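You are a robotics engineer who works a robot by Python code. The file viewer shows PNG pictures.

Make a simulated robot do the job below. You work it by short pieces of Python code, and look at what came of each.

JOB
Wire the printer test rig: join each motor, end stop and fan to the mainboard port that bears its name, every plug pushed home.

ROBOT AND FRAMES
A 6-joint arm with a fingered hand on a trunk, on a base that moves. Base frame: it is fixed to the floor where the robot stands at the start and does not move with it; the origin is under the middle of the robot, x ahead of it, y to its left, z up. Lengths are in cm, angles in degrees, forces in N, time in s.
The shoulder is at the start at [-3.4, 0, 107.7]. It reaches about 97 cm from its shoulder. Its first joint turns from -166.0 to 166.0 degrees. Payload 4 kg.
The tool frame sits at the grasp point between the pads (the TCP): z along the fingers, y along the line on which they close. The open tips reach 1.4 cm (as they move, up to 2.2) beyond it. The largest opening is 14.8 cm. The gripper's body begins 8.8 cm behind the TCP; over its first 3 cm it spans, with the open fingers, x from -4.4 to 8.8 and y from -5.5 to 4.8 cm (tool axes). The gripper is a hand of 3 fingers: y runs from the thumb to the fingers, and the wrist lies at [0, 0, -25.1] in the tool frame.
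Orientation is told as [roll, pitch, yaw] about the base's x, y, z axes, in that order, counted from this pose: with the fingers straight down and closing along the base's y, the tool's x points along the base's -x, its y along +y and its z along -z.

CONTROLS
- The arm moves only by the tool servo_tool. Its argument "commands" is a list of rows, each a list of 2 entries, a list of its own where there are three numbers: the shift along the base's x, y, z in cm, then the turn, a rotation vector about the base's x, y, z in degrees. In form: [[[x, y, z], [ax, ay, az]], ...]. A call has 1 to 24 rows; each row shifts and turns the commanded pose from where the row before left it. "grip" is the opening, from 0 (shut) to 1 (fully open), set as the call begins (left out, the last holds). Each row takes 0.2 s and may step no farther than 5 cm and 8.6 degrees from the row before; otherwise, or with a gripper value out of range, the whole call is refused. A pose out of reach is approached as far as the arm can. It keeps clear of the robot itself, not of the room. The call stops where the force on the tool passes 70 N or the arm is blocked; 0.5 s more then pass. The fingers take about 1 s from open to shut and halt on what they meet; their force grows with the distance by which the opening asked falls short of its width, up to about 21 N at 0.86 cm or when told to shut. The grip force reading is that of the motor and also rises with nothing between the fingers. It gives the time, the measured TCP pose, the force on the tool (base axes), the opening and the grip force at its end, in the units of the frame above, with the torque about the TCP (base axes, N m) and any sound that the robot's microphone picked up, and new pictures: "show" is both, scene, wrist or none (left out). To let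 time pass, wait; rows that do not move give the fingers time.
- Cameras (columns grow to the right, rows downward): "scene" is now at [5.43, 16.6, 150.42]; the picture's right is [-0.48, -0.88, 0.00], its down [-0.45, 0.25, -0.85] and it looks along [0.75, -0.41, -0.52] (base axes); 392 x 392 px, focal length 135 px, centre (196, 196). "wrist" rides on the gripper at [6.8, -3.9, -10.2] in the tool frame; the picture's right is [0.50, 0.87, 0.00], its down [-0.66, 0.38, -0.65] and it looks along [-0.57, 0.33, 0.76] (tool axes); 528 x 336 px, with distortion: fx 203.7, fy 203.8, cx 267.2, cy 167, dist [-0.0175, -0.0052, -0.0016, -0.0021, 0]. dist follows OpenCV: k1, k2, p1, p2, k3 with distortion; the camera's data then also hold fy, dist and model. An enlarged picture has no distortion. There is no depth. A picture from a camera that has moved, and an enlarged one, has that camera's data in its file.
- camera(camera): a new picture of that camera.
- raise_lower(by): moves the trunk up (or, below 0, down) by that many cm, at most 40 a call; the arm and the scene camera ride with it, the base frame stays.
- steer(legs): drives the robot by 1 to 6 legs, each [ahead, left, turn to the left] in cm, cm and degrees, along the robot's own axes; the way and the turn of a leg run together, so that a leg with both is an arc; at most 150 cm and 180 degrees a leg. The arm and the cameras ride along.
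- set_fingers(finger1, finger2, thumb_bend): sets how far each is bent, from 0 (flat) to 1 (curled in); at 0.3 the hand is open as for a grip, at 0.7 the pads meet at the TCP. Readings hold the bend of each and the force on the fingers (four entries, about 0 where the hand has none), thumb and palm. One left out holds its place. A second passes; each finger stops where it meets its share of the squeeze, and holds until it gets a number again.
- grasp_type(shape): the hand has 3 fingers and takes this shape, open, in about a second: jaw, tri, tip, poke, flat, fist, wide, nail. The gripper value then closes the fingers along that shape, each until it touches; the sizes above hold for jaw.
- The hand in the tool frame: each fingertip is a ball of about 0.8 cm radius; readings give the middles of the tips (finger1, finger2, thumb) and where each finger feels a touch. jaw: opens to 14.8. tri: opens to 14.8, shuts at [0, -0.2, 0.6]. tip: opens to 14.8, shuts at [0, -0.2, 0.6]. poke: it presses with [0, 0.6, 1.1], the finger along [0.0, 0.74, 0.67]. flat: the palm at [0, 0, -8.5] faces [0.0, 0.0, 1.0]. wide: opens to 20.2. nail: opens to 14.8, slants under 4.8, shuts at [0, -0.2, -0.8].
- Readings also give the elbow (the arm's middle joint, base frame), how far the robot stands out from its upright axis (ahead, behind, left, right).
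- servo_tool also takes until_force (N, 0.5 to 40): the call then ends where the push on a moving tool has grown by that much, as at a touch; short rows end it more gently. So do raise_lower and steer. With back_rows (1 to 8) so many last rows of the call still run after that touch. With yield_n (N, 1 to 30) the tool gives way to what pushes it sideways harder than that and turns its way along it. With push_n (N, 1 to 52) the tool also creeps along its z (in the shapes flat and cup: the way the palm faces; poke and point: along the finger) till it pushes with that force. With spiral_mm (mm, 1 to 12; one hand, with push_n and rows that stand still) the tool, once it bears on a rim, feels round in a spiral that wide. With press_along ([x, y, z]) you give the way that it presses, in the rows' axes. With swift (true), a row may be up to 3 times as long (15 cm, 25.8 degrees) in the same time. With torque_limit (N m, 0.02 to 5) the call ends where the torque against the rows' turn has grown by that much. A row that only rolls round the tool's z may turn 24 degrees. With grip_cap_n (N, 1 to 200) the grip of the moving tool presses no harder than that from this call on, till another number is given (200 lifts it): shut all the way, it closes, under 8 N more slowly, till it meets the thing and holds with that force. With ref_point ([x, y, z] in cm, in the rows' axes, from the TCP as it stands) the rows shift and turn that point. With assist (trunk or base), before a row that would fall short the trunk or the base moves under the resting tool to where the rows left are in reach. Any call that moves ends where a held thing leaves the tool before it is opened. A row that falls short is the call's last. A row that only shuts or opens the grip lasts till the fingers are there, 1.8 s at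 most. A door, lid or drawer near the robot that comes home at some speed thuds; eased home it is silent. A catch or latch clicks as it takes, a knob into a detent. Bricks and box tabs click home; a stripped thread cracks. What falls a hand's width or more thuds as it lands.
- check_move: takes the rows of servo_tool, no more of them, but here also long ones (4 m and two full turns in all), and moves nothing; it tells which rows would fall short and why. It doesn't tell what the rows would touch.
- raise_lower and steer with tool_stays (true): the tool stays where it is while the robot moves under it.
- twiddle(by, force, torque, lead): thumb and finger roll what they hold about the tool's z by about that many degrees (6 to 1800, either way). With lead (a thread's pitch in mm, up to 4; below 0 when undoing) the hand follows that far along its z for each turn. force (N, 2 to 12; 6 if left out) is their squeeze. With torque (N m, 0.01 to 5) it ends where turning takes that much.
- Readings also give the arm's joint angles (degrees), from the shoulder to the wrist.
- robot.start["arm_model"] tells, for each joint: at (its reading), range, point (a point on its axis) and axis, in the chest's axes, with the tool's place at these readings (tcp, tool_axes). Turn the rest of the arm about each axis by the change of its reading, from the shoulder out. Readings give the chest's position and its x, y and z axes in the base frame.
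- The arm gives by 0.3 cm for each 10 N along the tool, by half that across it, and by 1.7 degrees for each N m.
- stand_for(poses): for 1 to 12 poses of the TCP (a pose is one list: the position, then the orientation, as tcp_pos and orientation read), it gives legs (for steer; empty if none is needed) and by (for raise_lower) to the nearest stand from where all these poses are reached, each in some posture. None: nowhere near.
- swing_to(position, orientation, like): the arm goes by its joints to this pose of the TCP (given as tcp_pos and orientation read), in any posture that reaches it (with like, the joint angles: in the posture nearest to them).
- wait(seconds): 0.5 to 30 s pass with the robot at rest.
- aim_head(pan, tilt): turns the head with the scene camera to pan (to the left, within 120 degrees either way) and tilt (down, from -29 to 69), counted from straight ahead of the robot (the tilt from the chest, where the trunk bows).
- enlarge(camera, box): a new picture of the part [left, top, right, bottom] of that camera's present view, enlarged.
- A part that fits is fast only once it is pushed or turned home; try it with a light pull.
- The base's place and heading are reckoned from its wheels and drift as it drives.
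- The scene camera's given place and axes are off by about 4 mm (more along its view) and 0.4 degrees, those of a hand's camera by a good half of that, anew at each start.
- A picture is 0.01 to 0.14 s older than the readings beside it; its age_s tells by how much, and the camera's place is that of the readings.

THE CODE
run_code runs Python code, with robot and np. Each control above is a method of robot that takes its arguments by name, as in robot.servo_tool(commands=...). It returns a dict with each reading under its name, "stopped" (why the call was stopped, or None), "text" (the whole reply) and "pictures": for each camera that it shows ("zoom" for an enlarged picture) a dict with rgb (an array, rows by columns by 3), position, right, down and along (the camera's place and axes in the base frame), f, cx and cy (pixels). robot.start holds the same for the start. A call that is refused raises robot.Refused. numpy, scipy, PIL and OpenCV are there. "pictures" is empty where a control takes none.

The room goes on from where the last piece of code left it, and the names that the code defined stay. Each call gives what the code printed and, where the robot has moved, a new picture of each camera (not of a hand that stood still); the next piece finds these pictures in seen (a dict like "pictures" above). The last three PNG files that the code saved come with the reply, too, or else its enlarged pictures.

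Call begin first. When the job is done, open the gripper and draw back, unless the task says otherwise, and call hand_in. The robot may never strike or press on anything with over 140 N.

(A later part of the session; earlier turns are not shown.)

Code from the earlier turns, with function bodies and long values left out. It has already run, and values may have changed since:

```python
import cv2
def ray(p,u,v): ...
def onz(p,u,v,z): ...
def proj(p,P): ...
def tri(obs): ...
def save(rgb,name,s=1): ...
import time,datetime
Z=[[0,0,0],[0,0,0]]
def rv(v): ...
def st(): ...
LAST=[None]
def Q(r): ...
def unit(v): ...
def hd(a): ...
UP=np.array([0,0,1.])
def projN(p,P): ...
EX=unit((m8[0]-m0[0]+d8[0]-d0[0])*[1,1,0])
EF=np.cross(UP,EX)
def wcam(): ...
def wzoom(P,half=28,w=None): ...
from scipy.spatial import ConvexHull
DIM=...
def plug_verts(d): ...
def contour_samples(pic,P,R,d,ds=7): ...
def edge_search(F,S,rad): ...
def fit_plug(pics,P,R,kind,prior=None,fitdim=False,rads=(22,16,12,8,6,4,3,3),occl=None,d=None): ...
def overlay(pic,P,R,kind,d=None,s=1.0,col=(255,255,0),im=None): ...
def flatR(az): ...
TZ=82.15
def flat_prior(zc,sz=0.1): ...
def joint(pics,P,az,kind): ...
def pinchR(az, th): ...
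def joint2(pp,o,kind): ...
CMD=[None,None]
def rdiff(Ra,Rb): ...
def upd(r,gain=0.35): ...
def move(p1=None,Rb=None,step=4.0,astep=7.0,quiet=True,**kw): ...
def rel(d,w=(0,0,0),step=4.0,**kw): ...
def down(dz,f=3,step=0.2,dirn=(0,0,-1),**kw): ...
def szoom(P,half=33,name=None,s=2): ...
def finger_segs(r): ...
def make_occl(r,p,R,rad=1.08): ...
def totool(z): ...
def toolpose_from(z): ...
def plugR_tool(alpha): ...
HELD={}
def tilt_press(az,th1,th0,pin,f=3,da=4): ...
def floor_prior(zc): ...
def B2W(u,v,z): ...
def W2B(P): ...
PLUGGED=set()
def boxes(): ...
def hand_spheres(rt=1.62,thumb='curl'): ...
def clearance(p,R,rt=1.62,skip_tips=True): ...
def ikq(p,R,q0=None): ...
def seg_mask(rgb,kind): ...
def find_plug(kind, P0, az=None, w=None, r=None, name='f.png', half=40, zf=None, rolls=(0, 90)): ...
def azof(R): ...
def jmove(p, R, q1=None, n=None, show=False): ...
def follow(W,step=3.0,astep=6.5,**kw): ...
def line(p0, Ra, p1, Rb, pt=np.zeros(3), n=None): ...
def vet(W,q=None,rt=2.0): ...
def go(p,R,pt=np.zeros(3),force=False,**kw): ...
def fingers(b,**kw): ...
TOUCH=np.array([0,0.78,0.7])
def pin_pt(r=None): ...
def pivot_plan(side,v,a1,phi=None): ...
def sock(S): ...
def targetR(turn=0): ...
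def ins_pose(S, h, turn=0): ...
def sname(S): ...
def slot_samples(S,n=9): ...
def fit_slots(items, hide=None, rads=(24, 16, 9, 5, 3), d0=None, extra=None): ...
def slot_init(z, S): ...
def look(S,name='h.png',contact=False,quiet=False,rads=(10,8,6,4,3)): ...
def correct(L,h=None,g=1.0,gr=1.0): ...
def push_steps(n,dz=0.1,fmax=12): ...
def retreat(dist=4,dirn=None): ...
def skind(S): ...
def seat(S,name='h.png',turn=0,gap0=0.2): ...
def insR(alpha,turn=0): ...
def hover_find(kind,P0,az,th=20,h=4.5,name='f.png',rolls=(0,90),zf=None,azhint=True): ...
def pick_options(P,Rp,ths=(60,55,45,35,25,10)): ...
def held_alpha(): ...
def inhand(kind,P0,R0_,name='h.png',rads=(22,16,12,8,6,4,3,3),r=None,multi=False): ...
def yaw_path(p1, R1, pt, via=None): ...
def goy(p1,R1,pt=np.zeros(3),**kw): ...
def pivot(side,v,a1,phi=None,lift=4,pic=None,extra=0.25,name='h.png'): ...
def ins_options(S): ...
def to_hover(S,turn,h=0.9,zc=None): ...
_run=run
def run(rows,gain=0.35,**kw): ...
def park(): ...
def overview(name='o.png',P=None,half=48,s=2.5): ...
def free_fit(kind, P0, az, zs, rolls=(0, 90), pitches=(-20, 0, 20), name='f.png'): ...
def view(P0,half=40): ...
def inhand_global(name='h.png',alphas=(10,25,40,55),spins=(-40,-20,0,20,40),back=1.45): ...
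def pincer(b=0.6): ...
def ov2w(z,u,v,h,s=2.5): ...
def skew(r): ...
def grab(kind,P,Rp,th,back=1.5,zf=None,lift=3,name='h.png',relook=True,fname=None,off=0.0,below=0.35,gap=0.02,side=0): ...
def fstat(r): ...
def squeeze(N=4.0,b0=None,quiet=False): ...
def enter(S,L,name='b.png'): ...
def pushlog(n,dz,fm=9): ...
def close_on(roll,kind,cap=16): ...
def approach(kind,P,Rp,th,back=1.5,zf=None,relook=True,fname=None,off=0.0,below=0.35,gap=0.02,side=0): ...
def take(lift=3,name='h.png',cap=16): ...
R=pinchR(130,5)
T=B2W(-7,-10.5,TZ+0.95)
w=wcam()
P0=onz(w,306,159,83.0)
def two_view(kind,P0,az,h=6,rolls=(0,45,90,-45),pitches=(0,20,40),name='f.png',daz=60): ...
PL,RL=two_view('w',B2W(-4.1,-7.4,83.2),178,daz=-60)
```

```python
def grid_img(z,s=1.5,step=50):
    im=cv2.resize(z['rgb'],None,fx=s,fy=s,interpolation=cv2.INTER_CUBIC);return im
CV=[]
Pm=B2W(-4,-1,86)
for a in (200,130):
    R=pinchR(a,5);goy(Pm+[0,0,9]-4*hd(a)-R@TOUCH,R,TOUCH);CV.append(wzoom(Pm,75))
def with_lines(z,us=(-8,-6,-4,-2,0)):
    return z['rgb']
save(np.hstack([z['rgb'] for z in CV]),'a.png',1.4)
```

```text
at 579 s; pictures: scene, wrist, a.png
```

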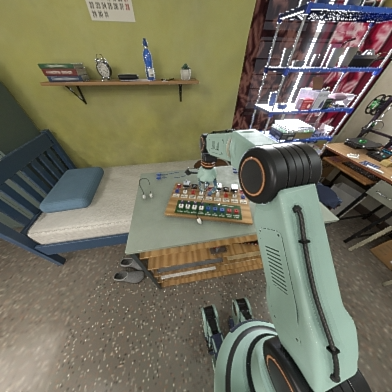

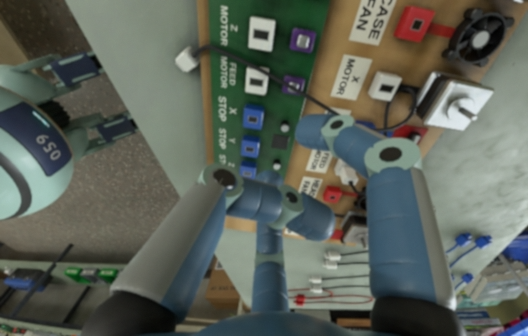

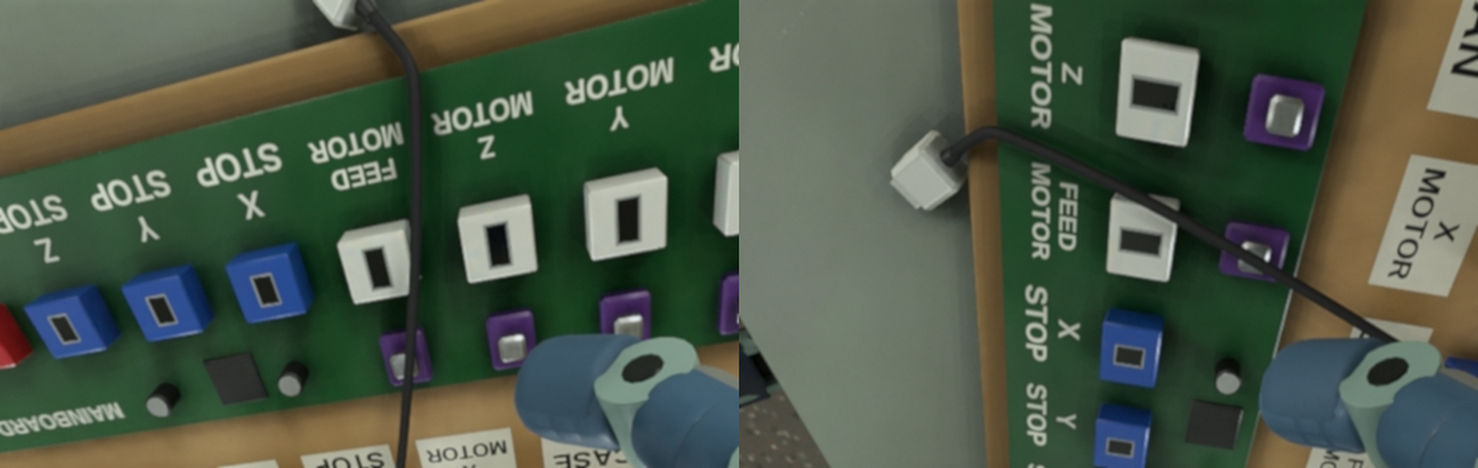

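```python
def cord3d(za,pa,zb,pb):
    pb=np.array(pb,float);dense=np.vstack([np.linspace(a,b,40) for a,b in zip(pb[:-1],pb[1:])]);out=[]
    ob=np.array(zb['position']);D=np.array([ray(zb,*q) for q in dense]);oa=np.array(za['position'])
    for u,v in pa:
        da=ray(za,u,v);n=np.cross(da,D);dist=np.abs(n@(ob-oa))/np.linalg.norm(n,axis=1);k=dist.argmin()
        X,_=tri([(za,u,v),(zb,*dense[k])]);out.append(X);print(W2B(X),'miss %.2f'%dist[k])
    return np.array(out)
pa=np.array([(378,20),(402,50),(414,85),(416,130),(417,180),(415,260),(408,380)])/1.4
pb=(np.array([(950,155),(965,141),(990,133),(1020,142),(1100,180),(1200,232),(1300,287),(1390,338)])-[739.2,0])/1.4
CP=cord3d(CV[0],pa,CV[1],pb)
```

```text
[-5.42 -6.22 84.37] miss 0.00
[-5.76 -5.38 83.03] miss 0.00
[-6.35 -4.67 86.88] miss 0.00
[-6.64 -4.08 90.59] miss 0.00
[-5.79 -2.28 85.84] miss 0.01
[-5.3  -0.16 86.38] miss 0.01
[-4.25  3.57 86.99] miss 0.00
at 579 s; pictures: none, as the robot has not moved
```

```python
def cord_catch(Pc,az,th=5,b=0.64,below=0.2):
    R=pinchR(az,th);goy(Pc+[0,0,4]-R@TOUCH,R,TOUCH);fingers(b)
    go(Pc+[0,0,1.6]-R@TOUCH,R,TOUCH,force=True,step=1)
    r=down(1.6+below,2.2,0.12);print('touch',CMD[0]+CMD[1]@TOUCH-Pc,r['contact_force'],bool(r['stopped']))
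    rel([0,0,0.12 if r['stopped'] else 0],gain=0,grip_cap_n=8)
    fingers(0.68);r=fingers(0.8);fstat(r)
cord_catch(B2W(-5.95,-3.1,85.45),141)
r=rel([0,0,3],step=0.7);r=rel([0,0,3],step=1)
R=pinchR(75,5);T=B2W(-8.5,8.6,85.0)
r=go(T+[0,0,6.5]-R@TOUCH,R,TOUCH,step=1.5,astep=4)
z=szoom(T+[0,0,3],33,'a.png')
```

```text
touch [-0.02  0.04 -0.18] [0.0, 0.7, 0.7] False
589.1 skew (0.01, 0.0) [[0.6, 0.1, 0.43], [-0.61, 0.09, 0.43]] [0.0, 0.0] [0.72, 0.71]
at 598 s; pictures: scene, wrist, a.png
```

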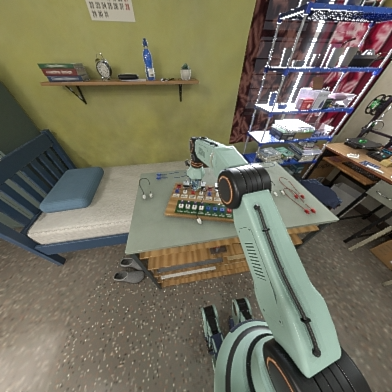

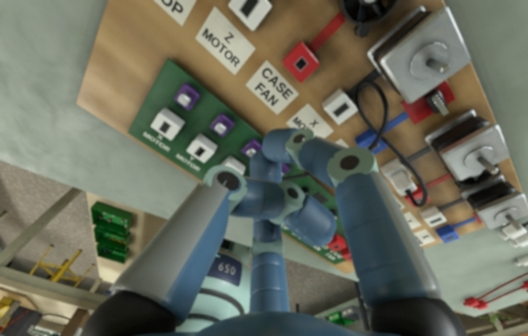

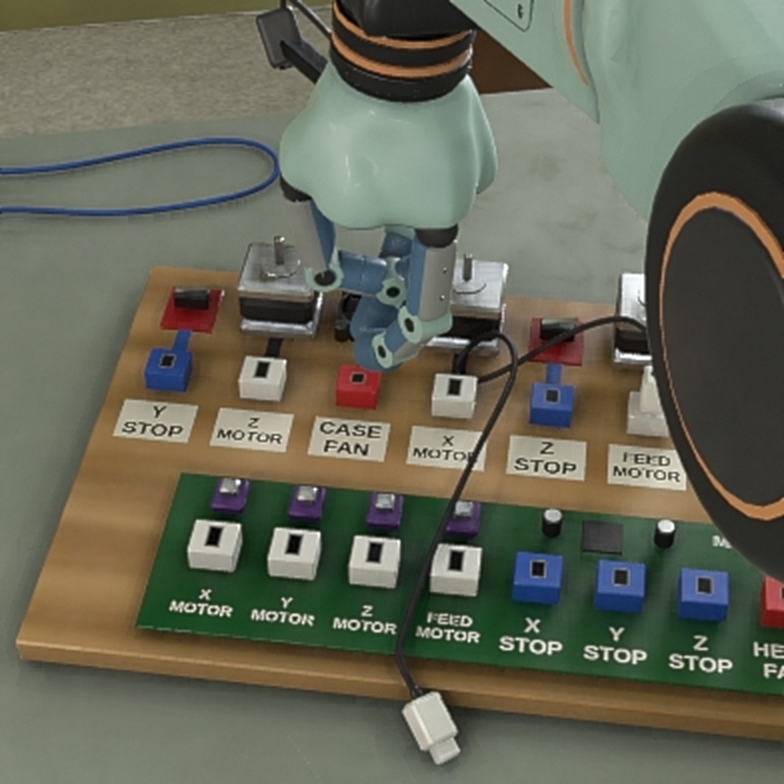

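```python
fingers(0.6)
P0=onz(z,431/2,722/2,83.3);print(W2B(P0))
PL,RL=two_view('w',P0,180,daz=-60,rolls=(60,90,120))
pick_options(PL,RL,(35,20,10,0))
```

```text
[-4.74 -7.41 83.3 ]
plug mid [62.88 -1.02 83.17] [-4.24 -7.41 83.17] az -172.7 pitch -23.3 roll 78.8 [(34.0, 54, 57), (23.0, 48, 48)]
35 (array([-13.,  50.,  61.,  -5.,  94.,  -3.]), 21) (-0.98, 1.54)
20 (array([-12.,  38.,  80.,  -4.,  72.,  -3.]), 43) (-0.85, 1.97)
10 (array([-12.,  31.,  91.,  -4.,  58.,  -3.]), 56) (-0.85, 2.2)
0 (array([-11.,  25., 102.,  -3.,  43.,  -4.]), 45) (-0.85, 2.36)
at 606 s; pictures: scene, wrist, f.png
```

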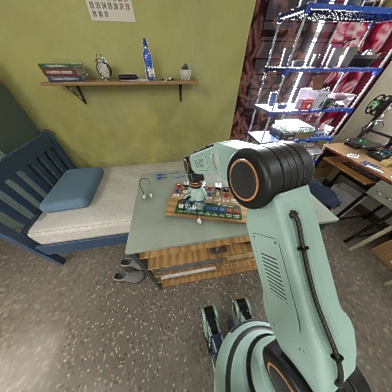

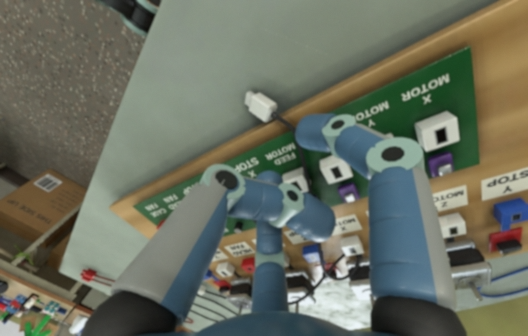

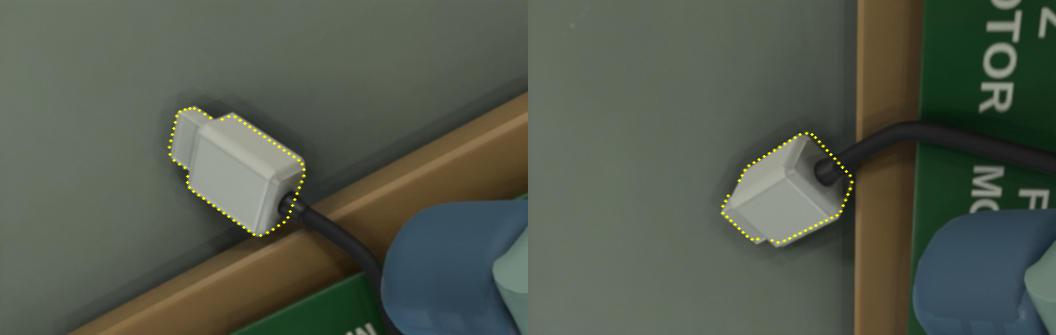

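```python
RL2=rv([0,0,-7])@RL
dz=approach('w',PL,RL2,-12,back=0.62,relook=False,gap=0.017,below=0.1)
save(wzoom(PL,45)['rgb'],'a.png')
if dz<0.45: take(cap=10,lift=3)
```

```text
touch-G [-0.02  0.13  1.24] [-1.9, 2.6, 1.4] [0.0, 2.4] True
at 615 s; pictures: scene, wrist, a.png
```

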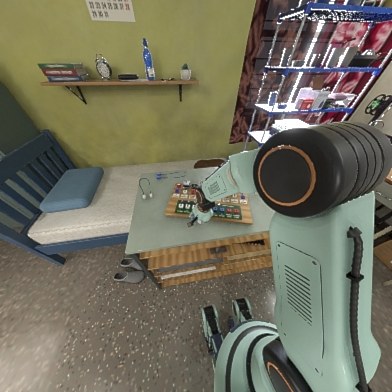

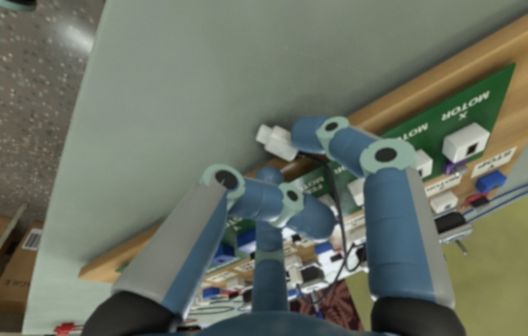

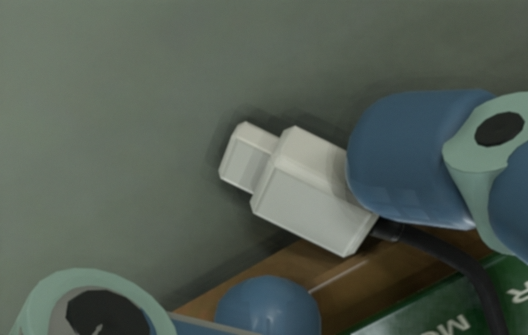

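```python
G=PL-0.62*RL[:,0]
R=rv([0,0,-5])@CMD[1];tp=CMD[0]+CMD[1]@TOUCH
r=move(tp-0.2*EF-R@TOUCH,R,gain=0)
r=down(tp[2]-G[2]+0.05,2.2,0.1);tp=CMD[0]+CMD[1]@TOUCH;print(W2B(tp)-W2B(G),r['contact_force'],r['finger forces'][:2],bool(r['stopped']))
if tp[2]-G[2]<0.4:
    if r['stopped']:rel([0,0,0.12]-0.05*EF,gain=0)
    take(cap=10,lift=3)
```

```text
[ 0.09 -0.2   0.51] [-2.2, 1.4, 1.5] [0.0, 2.7] True
at 619 s; pictures: scene, wrist
```

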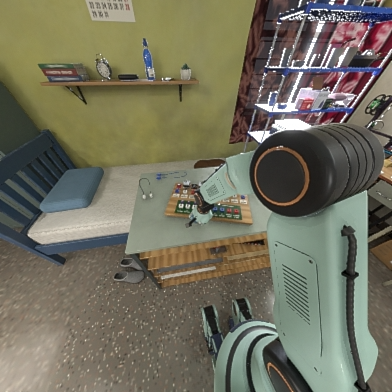

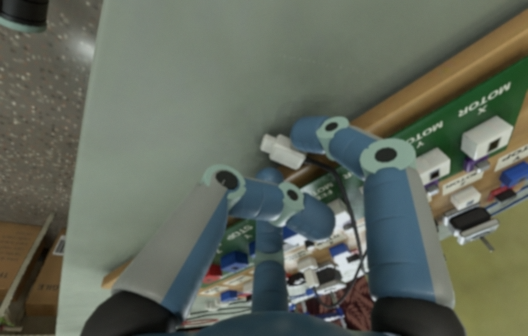

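```python
tp=CMD[0]+CMD[1]@TOUCH;R=pinchR(174,-25)
r=move(tp-0.1*EF+[0,0,0.1]-R@TOUCH,R,gain=0,astep=3)
r=down(tp[2]-G[2]+0.1,2.2,0.1);tp=CMD[0]+CMD[1]@TOUCH;print(W2B(tp)-W2B(G),r['contact_force'],r['finger forces'][:2],bool(r['stopped']))
save(wzoom(PL,45)['rgb'],'a.png')
HELD['plan']=('w',90,92,0.6)
if tp[2]-G[2]<0.45:
    if r['stopped']:rel([0,0,0.12]-0.05*EF,gain=0)
    take(cap=10,lift=3)
```

```text
[ 0.09 -0.32  0.09] [-1.1, 0.0, -0.9] [0.1, 0.1] False
b 0.652 [[1.27, 0.48, 0.53], [-1.47, 0.71, 0.66]] [4.0, 3.9]
in hand alpha 92.0 off [ 0.   0.8 -6.7] pinch in plug [-0.6   0.1  -0.06] [(46.0, 49, 106)] N [3.9, 3.9]
skew (-0.23, -0.13)
at 628 s; pictures: scene, wrist, a.png, h.png
```

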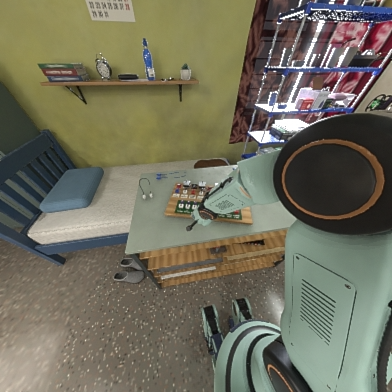

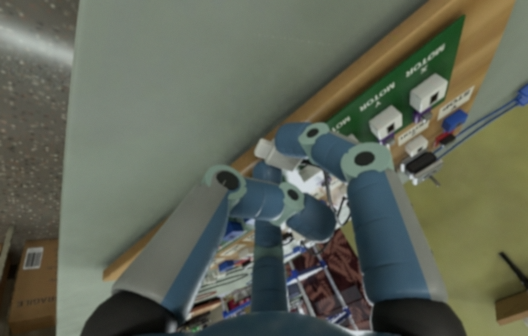

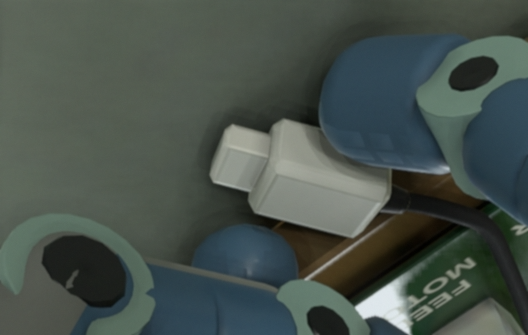

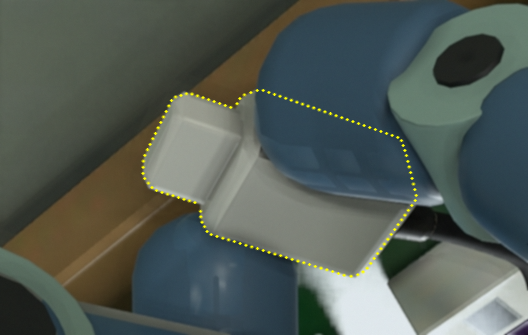

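```python
def lay(u,v,az,zfloor=None,zc=96,via=None):
    zfloor=TZ if zfloor is None else zfloor
    pin=pin_pt();th=90-held_alpha();R=pinchR(az,th);a=CMD[0]+CMD[1]@pin
    go(CMD[0]+[0,0,max(0,zc-a[2])],CMD[1],step=2)
    if via is not None: goy(via[0]-pinchR(via[1],th)@pin,pinchR(via[1],th),pin,step=2.5,astep=5)
    goy(B2W(u,v,zc)-R@pin,R,pin,step=2.5,astep=5)
    go(B2W(u,v,zfloor+2)-R@pin,R,pin,step=2)
    r=down(1.4,1.8,0.12)
    HELD['on']=False;fingers(0.625);r=fingers(0.59);rel([0,0,3.5],step=1)
lay(33,3,-125,via=(B2W(12,-6,96),200))
r=park();zo=overview(P=B2W(12,5,86),half=46)
```

```text
at 648 s; pictures: scene, wrist, o.png
```

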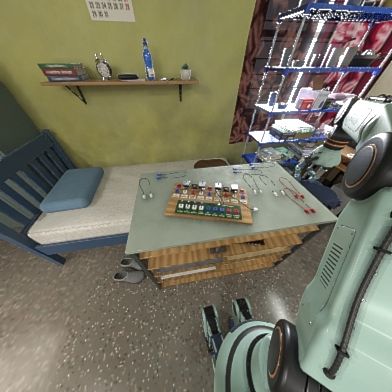

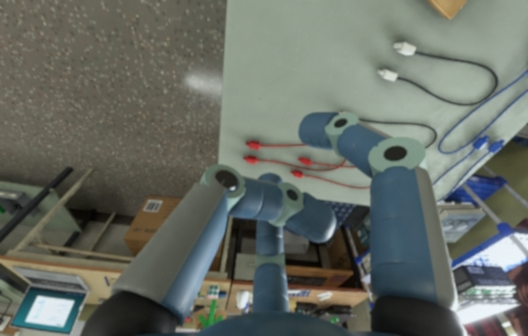

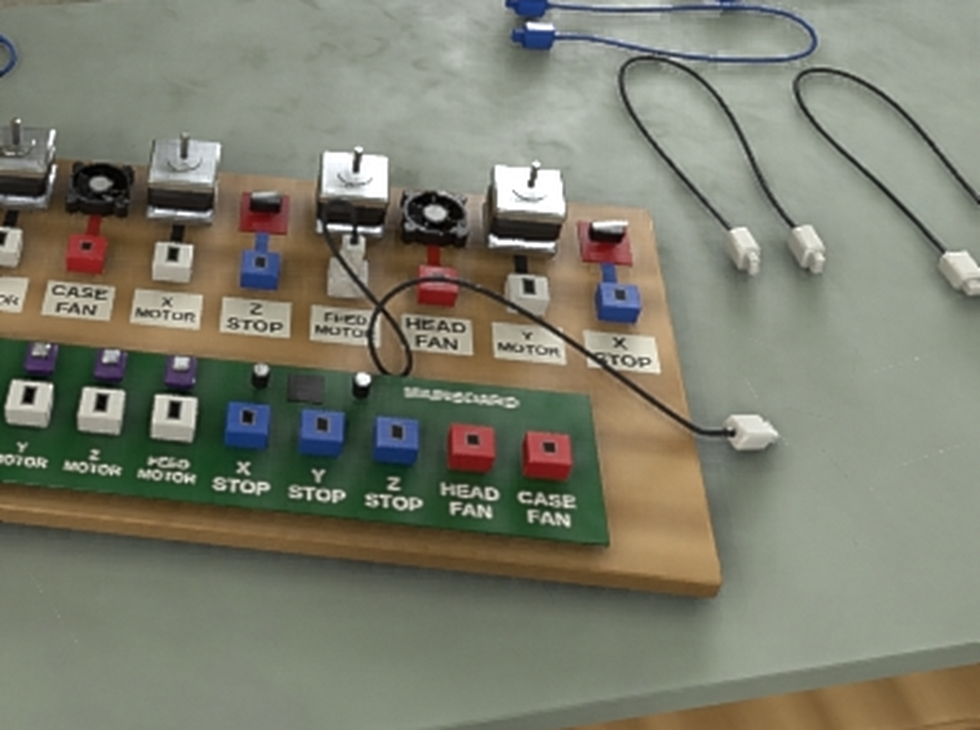

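```python
P0=ov2w(zo,748,432,83.3);print(W2B(P0))
PL,RL=two_view('w',P0,-120,daz=-60,rolls=(0,30,60,90,120,150),pitches=(10,30))
pick_options(PL,RL,(35,20,10,0))
```

```text
[26.47  4.82 83.3 ]
plug mid [ 59.07 -34.72  82.66] [27.34  4.93 82.66] az -95.7 pitch -10.6 roll -40.8 [(25.0, 55, 58), (23.0, 49, 53)]
35 (array([ 10.,  32.,  99., -52.,  42., -64.]), 48) (-0.64, 0.94)
20 (array([ 17.,  31.,  95., -25.,  40., -92.]), 52) (-0.16, 1.37)
10 (array([  21.,   32.,   90.,   -8.,   43., -110.]), 57) (0.21, 1.59)
0 (array([  25.,   35.,   85.,    6.,   51., -123.]), 49) (0.58, 1.75)
at 654 s; pictures: scene, wrist, f.png
```

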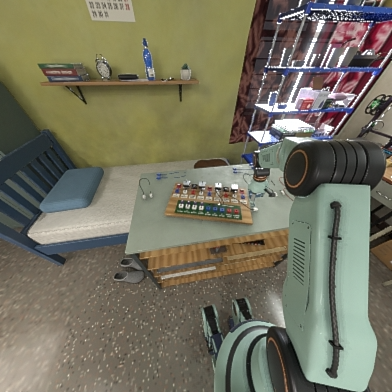

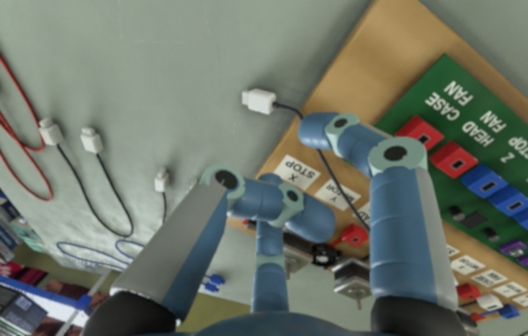

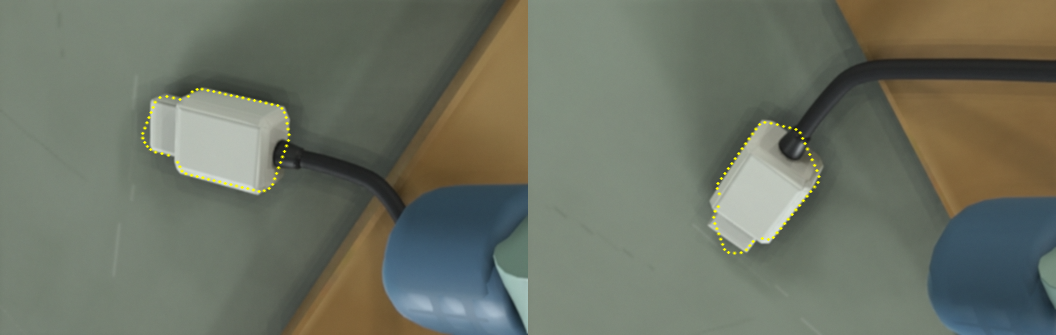

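```python
def free_fit(kind,P0,az,zs,rolls=(0,45,90,135),pitches=(0,25),name='f.png',dazs=(0,)):
    pics=[a for a,b in zs];res=[]
    for ro in rolls:
      for pt in pitches:
       for da in dazs:
        Rp=flatR(az+da)@rv([0,pt,0])@rv([ro,0,0]);P=P0+1.1*Rp[:,0];fs=[]
        for pic,oc in zs:
            ry=unit(P-pic['position'])
            fs.append(fit_plug([pic],P,Rp,kind,prior=lambda Pn,Rn:np.r_[(Pn-P)@ry/0.25,rdiff(Rn,Rp)/25],rads=(32,24,16,10,6,3),occl=oc))
        res.append(fs)
    cands=[]
    for i in range(len(zs)):
        o=sorted([fs[i] for fs in res],key=lambda f:-f[3][0][0]/f[3][0][2]);cands+=o[:2]
    cen=[]
    for i,pic in enumerate(pics):
        f=cands[2*i];cen.append((pic,*proj(pic,f[0]-1.1*f[1][:,0])))
    M=tri(cen)[0] if len(pics)>1 else cands[0][0]-1.1*cands[0][1][:,0]
    best=None
    for c in cands:
        R=c[1];P=M+1.1*R[:,0];pp=[dict(p) for p in pics]
        for it,rads in enumerate([(16,10),(8,5),(4,3)]):
            for p,(_,oc) in zip(pp,zs):
                dv=unit(P-p['position']);pr=lambda Pn,Rn: np.r_[(Pn-P)@dv/0.01,rdiff(Rn,R)/0.05]
                f=fit_plug([p],P,R,kind,prior=pr,rads=rads,occl=oc);p['position']=p['position']+P-f[0]
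            ocs={id(p):oc for p,(_,oc) in zip(pp,zs)};M0=P-1.1*R[:,0]
            P,R,_,q=fit_plug(pp,P,R,kind,rads=rads,occl=lambda pic,X:ocs[id(pic)](pic,X),prior=lambda Pn,Rn:(Pn-1.1*Rn[:,0]-M0)/0.1)
        sc=sum(a[0]/a[2] for a in q)
        if best is None or sc>best[0]:best=(sc,P,R,pp,q)
    _,P,R,pp,q=best
    Pw=tri([(p0,*proj(p,P)) for p0,p in zip(pics,pp)])[0] if len(pics)>1 else P
    if name:save(np.hstack([overlay(z,P,R,kind) for z in pp]),name)
    P=Pw
    if R[2,2]<-0.5 or (abs(R[2,2])<=0.5 and R[2,1]<0):R=R@rv([180,0,0])
    print('plug mid',P-1.1*R[:,0],W2B(P-1.1*R[:,0]),'az %.1f pitch %.1f roll %.1f'%(azof(R),np.degrees(np.arcsin(R[2,0])),np.degrees(np.arctan2(R[2,1],R[2,2]))),q)
    return P,R
t0=time.time()
PL,RL=two_view('w',PL-1.1*RL[:,0]+[0,0,0.4],-100,daz=-60,rolls=(0,45,90,135),pitches=(0,25));print(time.time()-t0)
pick_options(PL,RL,(35,30,25,20,10,0))
```

```text
plug mid [ 58.96 -34.54  83.37] [27.24  4.75 83.37] az -94.2 pitch -18.4 roll 88.0 [(55.0, 56, 59), (47.0, 53, 54)]
10.107433557510376
35 (array([ 11.,  30., 101., -53.,  41., -65.]), 46) (-0.21, 1.71)
30 (array([ 13.,  30.,  99., -44.,  39., -74.]), 48) (-0.03, 1.86)
25 (array([ 15.,  30.,  97., -34.,  39., -84.]), 50) (0.15, 2.01)
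20 (array([ 17.,  30.,  95., -25.,  39., -94.]), 52) (0.33, 2.14)
10 (array([  21.,   31.,   91.,   -7.,   44., -112.]), 56) (0.64, 2.36)
0 (array([  25.,   34.,   85.,    6.,   51., -125.]), 47) (0.85, 2.52)
at 660 s; pictures: scene, wrist, f.png
```

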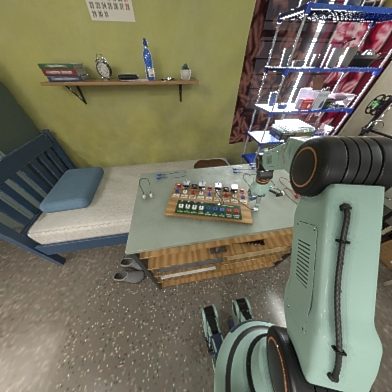

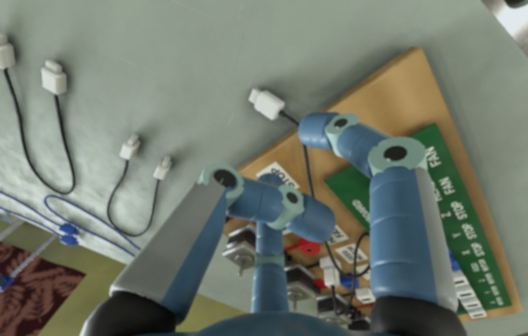

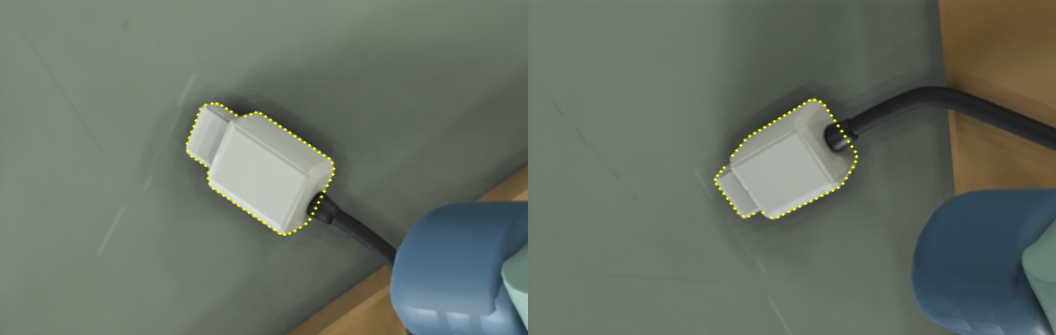

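```python
def settle(kind,P,R,floor):
    low=(np.vstack(plug_verts(DIM[kind]))@R.T+P)[:,2].min();d=unit(P-wcam()['position']);return P+d*(floor-low)/d[2]
PL=settle('w',PL,RL,TZ+0.1);print(PL)
dz=approach('w',PL,RL,22,back=1.45,relook=False,below=0.15)
if dz<0.4: take(cap=15,lift=3)
```

```text
[ 58.96 -35.6   82.79]
touch-G [0.1  0.02 0.42] [-1.0, 0.1, 0.6] [0.0, 1.1] True
at 669 s; pictures: scene, wrist
```

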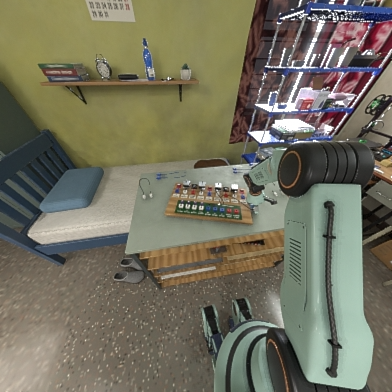

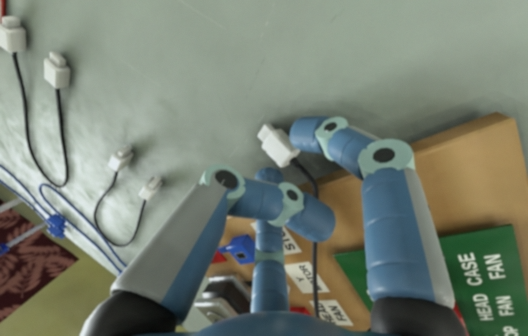

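```python
def readjust(P,Rp,th,back,daz=0,shift=(0,0,0),below=0.1):
    G=P-back*Rp[:,0]+np.array(shift);R=pinchR(azof(Rp)+daz,th);tp=CMD[0]+CMD[1]@TOUCH;h=tp[2]-G[2]+0.1
    move(G+[0,0,h]-R@TOUCH,R,gain=0,astep=3)
    r=down(h+below,2.2,0.1);tp=CMD[0]+CMD[1]@TOUCH;print('touch-G',tp-G,r['contact_force'],r['finger forces'][:2],bool(r['stopped']))
    if r['stopped']:rel([0,0,0.1],gain=0)
    k,roll,_,_=HELD['plan'];HELD['plan']=(k,roll,90-th+np.degrees(np.arcsin(Rp[2,0])),back)
    return (tp-G)[2]
dz=readjust(PL,RL,10,1.45)
if dz<0.3: take(cap=15,lift=3)
```

```text
touch-G [-0.06 -0.01 -0.11] [0.7, -0.8, 1.6] [0.1, 1.7] False
b 0.662 [[1.37, 0.51, 0.64], [-1.34, 0.5, 0.54]] [5.8, 5.6]
in hand alpha 64.8 off [ 0.  -1.6  2.2] pinch in plug [-1.49 -0.23 -0.04] [(68.0, 81, 111)] N [5.5, 5.6]
skew (0.04, 0.03)
at 682 s; pictures: scene, wrist, h.png
```

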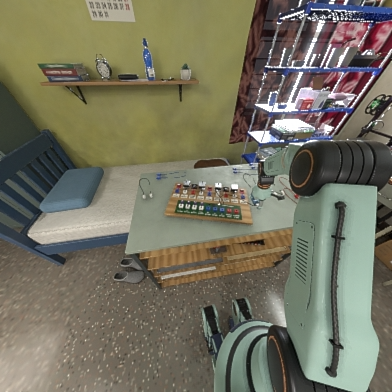

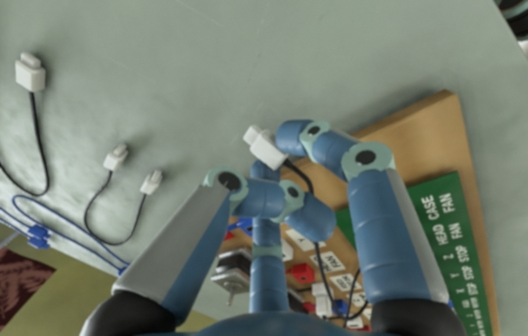

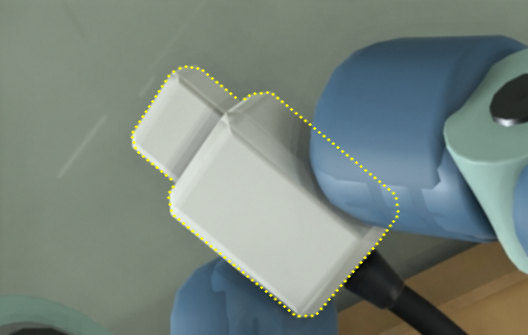

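```python
pin=pin_pt()
r=go(B2W(28,2,92)-CMD[1]@pin,CMD[1],pin,step=2)
pivot(+1,1,28,pic='a.png');fstat(LAST[0])
```

```text
pivot [ 56.45 -31.25  84.73] {'ok': True, 'margin': 51, 'clear': 1.06, 'table': 3.55, 'jump': 4, 'q': array([30., 27., 92., 20., 56., 66.])}
F [-0.6, 0.1, 0.4] [5.5, 5.5]
in hand alpha 44.2 off [-0.  -2.6  0.5] pinch in plug [-1.33 -0.18 -0.09] [(54.0, 61, 103)] N [5.3, 5.3]
709.1 skew (-0.04, -0.07) [[1.36, 0.57, 0.58], [-1.37, 0.61, 0.65]] [5.3, 5.3] [0.66, 0.66]
at 709 s; pictures: scene, wrist, a.png, h.png
```

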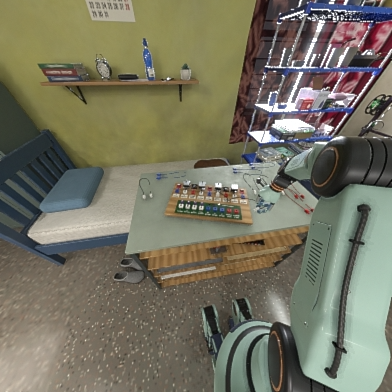

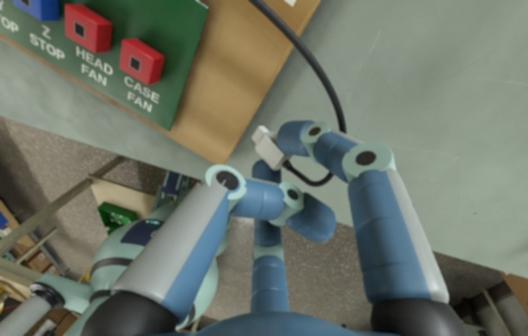

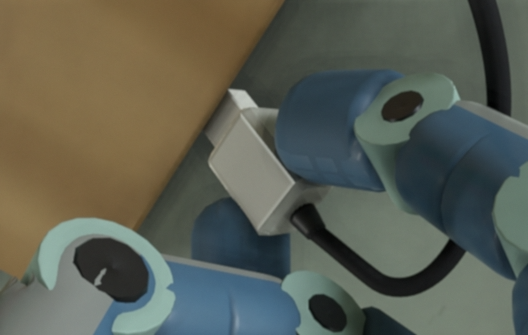

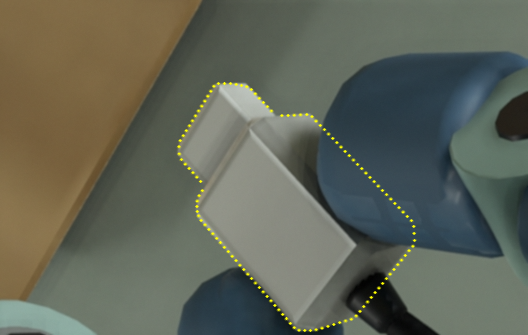

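```python
pivot(+1,1,22,extra=0.5,lift=3);fstat(LAST[0])
S=('M',3);ins_options(S)
```

```text
pivot [ 56.9  -30.4   84.91] {'ok': True, 'margin': 51, 'clear': 0.36, 'table': 3.93, 'jump': 4, 'q': array([22., 25., 94.,  3., 51., 84.])}
F [-0.6, -0.8, 0.4] [5.3, 5.3]
in hand alpha 22.7 off [-0.  -2.   1.2] pinch in plug [-1.22  0.06 -0.1 ] [(46.0, 53, 95)] N [5.0, 5.0]
717.7 skew (-0.01, -0.04) [[1.29, 0.6, 0.61], [-1.37, 0.61, 0.65]] [5.0, 5.0] [0.66, 0.66]
0 (array([  3.,  28.,  91.,  31.,  50., -97.]), 56) (0.82, 6.6) thumb side [0.9 0. ]
180 (array([-17.,  39.,  72., -24.,  73., 133.]), 39) (0.82, 6.6) thumb side [-0.9 -0. ]
at 718 s; pictures: scene, wrist, h.png
```

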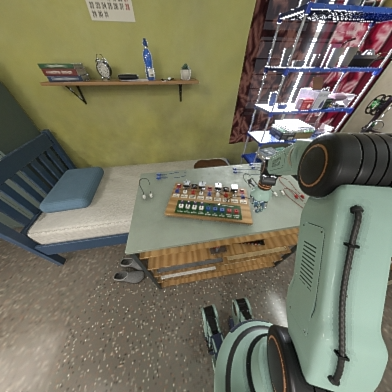

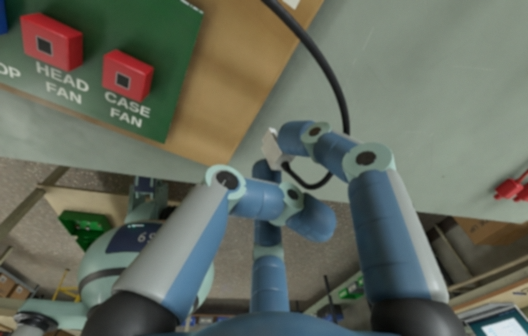

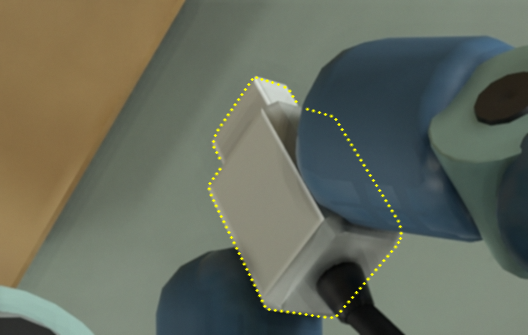

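```python
def to_hover(S,turn,h=0.9,zc=None):
    HELD['turn']=turn;p,R=ins_pose(S,h,turn);pin=pin_pt();a=CMD[0]+CMD[1]@pin;b=p+R@pin
    zc=zc or max(b[2]+8,a[2])
    go(CMD[0]+[0,0,zc-a[2]],CMD[1],step=2)
    goy(p+[0,0,zc-b[2]],R,pin,step=2.5,astep=5)
    go(p+[0,0,2.5],R,step=1.5)
    inhand(HELD['kind'],HELD['P'],HELD['R'],None,multi=True)
    p,R=ins_pose(S,h,turn)
    r=go(p,R,step=1.0,astep=3,until_force=4,force=True);return r
r=to_hover(S,180,zc=98);fstat(r)
L1=look(S,None,rads=(14,10,8,6,4,3))
r=correct(L1,0.7)
L1=look(S,'b.png')
z=szoom(B2W(3,5,88),36,'a.png')
```

```text
in hand alpha 26.2 off [-0.  -1.1  0.7] pinch in plug [-1.24  0.04 -0.11] [(42.0, 54, 97)] N [5.0, 5.0]
730.0 skew (-0.01, -0.04) [[1.29, 0.6, 0.61], [-1.37, 0.61, 0.65]] [5.0, 5.0] [0.66, 0.66]
tip-slot u,v,z [ 0.4  -0.11  0.93] rot [ 0.1 -0.7 -1.4] alpha 25.8 plugfit [(38.0, 42, 73)] slots [(36, 36), (36, 36)] init 0.97 shift [ 0.06  0.14 -0.06]
tip-slot u,v,z [-0.13  0.14  0.65] rot [2.7 3.9 0.6] alpha 29.4 plugfit [(33.0, 42, 76)] slots [(27, 27), (36, 36)] init 0.96 shift [ 0.11  0.14 -0.11]
at 732 s; pictures: scene, wrist, b.png, a.png
```

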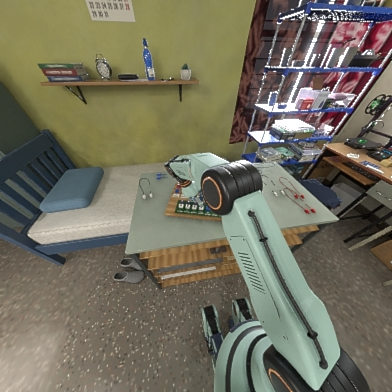

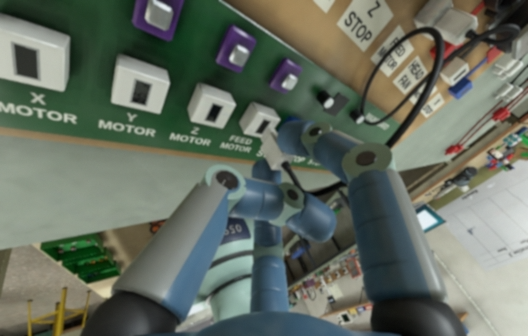

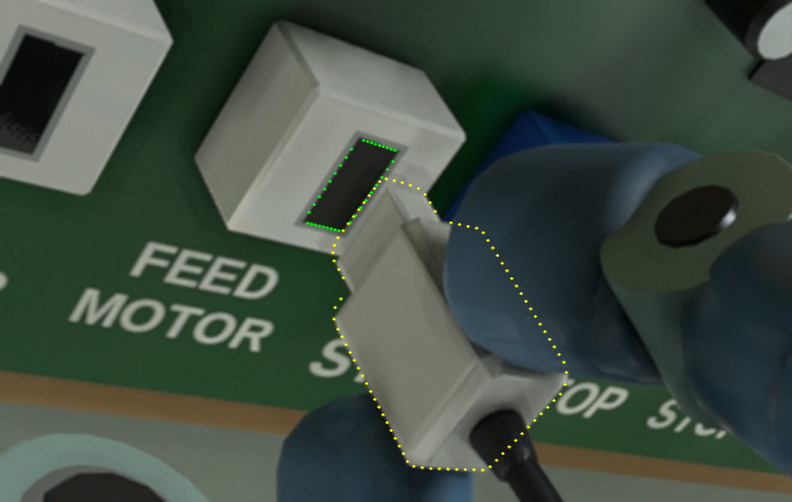

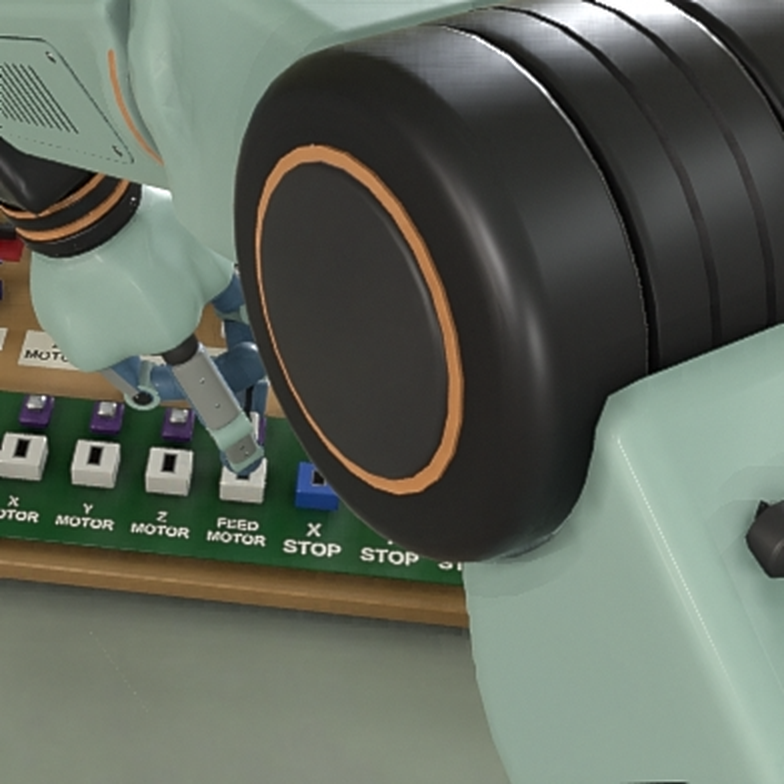

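```python
def sock_hull(pic,S,d):
    C=sock(S)+d;V=np.array([C+a*1.15*EX+b*1.15*EF+c*UP for a in(-1,1) for b in(-1,1) for c in(0,-1.4)]);return ConvexHull(projN(pic,V)).equations
def look(S,name='h.png',contact=False,quiet=False,rads=(10,8,6,4,3),tight=False,s=1.0):
    r=st();upd(r,0);w=wcam();kind=HELD['kind'];p,R=toolpose_from(w)
    tip=p+R@(HELD['P']+HELD['R'][:,0]*0.8)
    z=wzoom(0.35*sock(S)+0.65*(tip-R@HELD['R'][:,0]*1.0),38,w)
    oc=make_occl(r,p,R);P0=p+R@HELD['P'];R0_=R@HELD['R'];ft=np.array(r['fingertips']);xm=(ft[0,0]+ft[1,0])/2
    def hide(pic,X):
        h=oc(pic,X);uv=projN(pic,X)
        for V in plug_verts(DIM[kind]):
            e=ConvexHull(projN(pic,P0+V@R0_.T)).equations;h|=(uv@e[:,:2].T+e[:,2]).max(1)<5
        return h
    d0,sc=slot_init(z,S)
    if sc<0.7 or np.linalg.norm(d0)>0.9:d0=HELD.get('d',np.zeros(3))
    sh=sock_hull(z,S,d0)
    def occ2(pic,X): return oc(pic,X)|((projN(pic,X)@sh[:,:2].T+sh[:,2]).max(1)<6)
    a,b=(0.04,1.0) if tight else (0.25,5)
    pr=lambda P,Rp: np.r_[((R.T@(P-1.4*Rp[:,0]-p))[0]-xm)/0.1,(P-1.4*Rp[:,0]-P0+1.4*R0_[:,0])/a,rdiff(Rp,R0_)/b]
    f=fit_plug([z],P0,R0_,kind,prior=pr,rads=rads,occl=occ2);P0,R0_=f[0],f[1]
    items=[(z,S)]
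    cand=[(S[0],k) for k in (S[1]-1,S[1]+1,S[1]-2,S[1]+2) if 0<=k<9]
    for S2 in cand:
        if S2 not in PLUGGED and len(items)<3:
            u,v=proj(w,sock(S2))
            if 20<u<508 and 12<v<324 and not hide(w,sock(S2)[None])[0]:items.append((wzoom(sock(S2),32,w),S2))
    tip=P0+0.8*R0_[:,0]
    d,q=fit_slots(items,hide,rads=(14,9,5,3,3),d0=d0,extra=(lambda x:np.array([(sock(S)[2]+x[2]-tip[2])/0.01])) if contact else None)
    HELD.update(P=R.T@(P0-p),R=R.T@R0_,z=z,d=d,dz=d[2])
    e=tip-sock(S)-d;ee=np.array([e@EX,e@EF,e[2]]);rot=rdiff(R0_,targetR(HELD.get('turn',0)));rr=np.array([rot@EX,rot@EF,rot[2]])
    if not quiet:print('tip-slot',ee,'rot',rr.round(1),'alpha %.1f'%held_alpha(),'plug',f[3][0],'slots',q,'init %.2f'%sc,'shift',d)
    if name:
        im=overlay(z,P0,R0_,kind,s=s)
        for uv in projN(z,slot_samples(S)[0]+d):cv2.circle(im,(int(uv[0]*s*16-8),int(uv[1]*s*16-8)),12,(0,255,0),-1,cv2.LINE_AA,4)
        save(im,name)
    return dict(e=e,ee=ee,rot=rot,tip_t=R.T@(tip-p),q=q,pq=f[3][0])
r=rel([0,0,0.8],gain=0)
inhand('w',HELD['P'],HELD['R'],None,multi=True)
L1=look(S,'a.png',tight=True)
r=correct(L1,0.6)
L1=look(S,'b.png',tight=True)
```

```text
in hand alpha 25.5 off [-0.  -1.6  1.4] pinch in plug [-1.24  0.05 -0.1 ] [(50.0, 54, 96)] N [5.0, 5.0]
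tip-slot [-0.03  0.07  1.53] rot [-0.2  0.2  0.9] alpha 25.9 plug (31.0, 33, 73) slots [(36, 36), (36, 36), (32, 36)] init 0.97 shift [ 0.25  0.18 -0.09]
tip-slot [-0.11  0.04  0.59] rot [-0.3  0.6  0.2] alpha 26.2 plug (23.0, 26, 73) slots [(27, 27), (36, 36), (34, 36)] init 0.95 shift [ 0.14  0.23 -0.15]
at 735 s; pictures: scene, wrist, a.png, b.png
```

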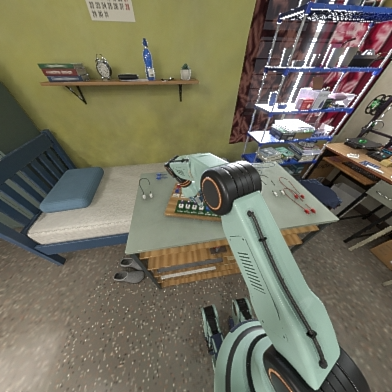

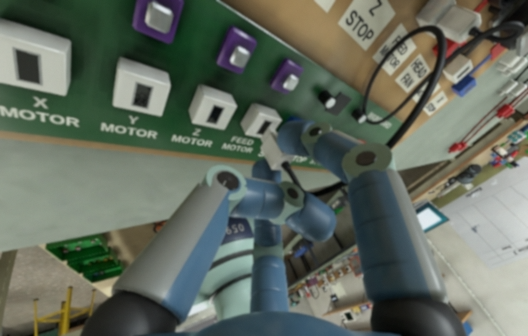

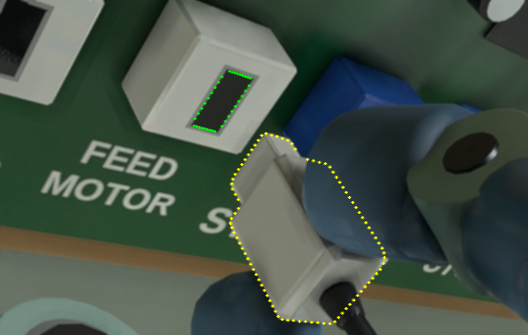

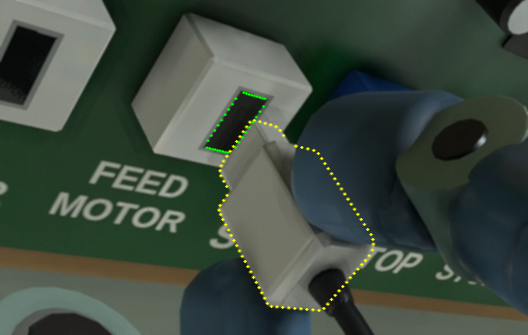

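```python
def enter(S,L,name='b.png'):
    r=correct(L,L['e'][2],g=0.8,gr=0.5)
    z0=CMD[0][2];h=L['e'][2]
    r=down(h+0.5,2.2,0.08);print('went %.2f of which in the slot about %.2f'%(z0-CMD[0][2],z0-CMD[0][2]-h),r['contact_force'],bool(r['stopped']))
    r=robot.wait(seconds=0.6);upd(r,0);print('F',r['mean force'],end=' ');fstat(r)
    return look(S,name,s=1.5)
L2=enter(S,L1)
```

```text
went 0.83 of which in the slot about 0.25 [0.5, -0.7, 1.1] True
F [0.17, -0.01, 1.19] 738.8 skew (0.12, 0.07) [[1.29, 0.6, 0.61], [-1.38, 0.48, 0.54]] [5.2, 4.7] [0.67, 0.67]
tip-slot [-0.06 -0.09 -0.14] rot [ 0.4  1.2 -1. ] alpha 27.3 plug (13.0, 20, 77) slots [(9, 9), (36, 36), (36, 36)] init 0.46 shift [ 0.13  0.19 -0.11]
at 739 s; pictures: scene, wrist, b.png
```

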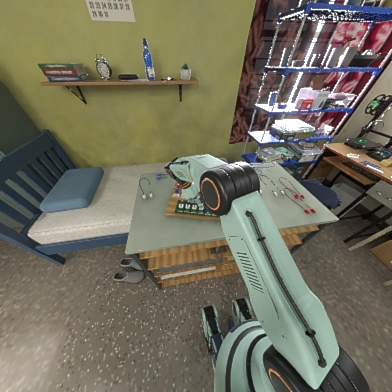

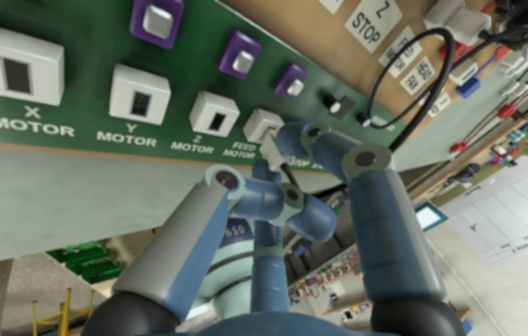

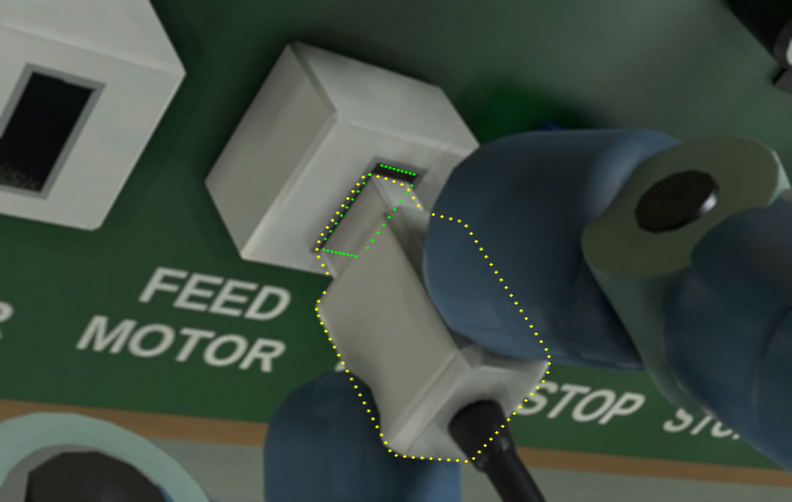

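```python
rel(0.08*EF+0.04*EX,gain=0)
def push_steps(n,dz=0.1,fmax=12):
    z0=None;best=0
    for i in range(n):
        r=_run([[[0,0,-dz],[0,0,0]],Z,Z,Z],gain=0)
        F=np.array(r.get('mean force',r['contact_force']));print(i,'z',r['tcp_pos'][2],'F',np.array([F@EX,F@EF,F[2]]).round(1),'skew',skew(r),r['finger forces'][:2],r['stopped'] or '')
        if F[2]>fmax or r['stopped'] or abs(skew(r)[0])>0.5:break
    return r
r=push_steps(5,0.1,4.0)
L2=look(S,'b.png',s=1.5)
```

```text
0 z 88.19 F [ 0.1 -0.5  2.2] skew (0.12, 0.07) [4.9, 5.1] 
1 z 88.14 F [0.1 0.3 4. ] skew (0.12, 0.07) [5.6, 5.3] 
2 z 88.07 F [-0.2 -0.1  4.5] skew (0.12, 0.07) [5.9, 5.5] 
tip-slot [-0.07 -0.02 -0.2 ] rot [ 1.2  1.  -1.4] alpha 27.2 plug (18.0, 20, 75) slots [(0, 0), (36, 36), (36, 36)] init 0.46 shift [ 0.17  0.24 -0.09]
at 743 s; pictures: scene, wrist, b.png
```

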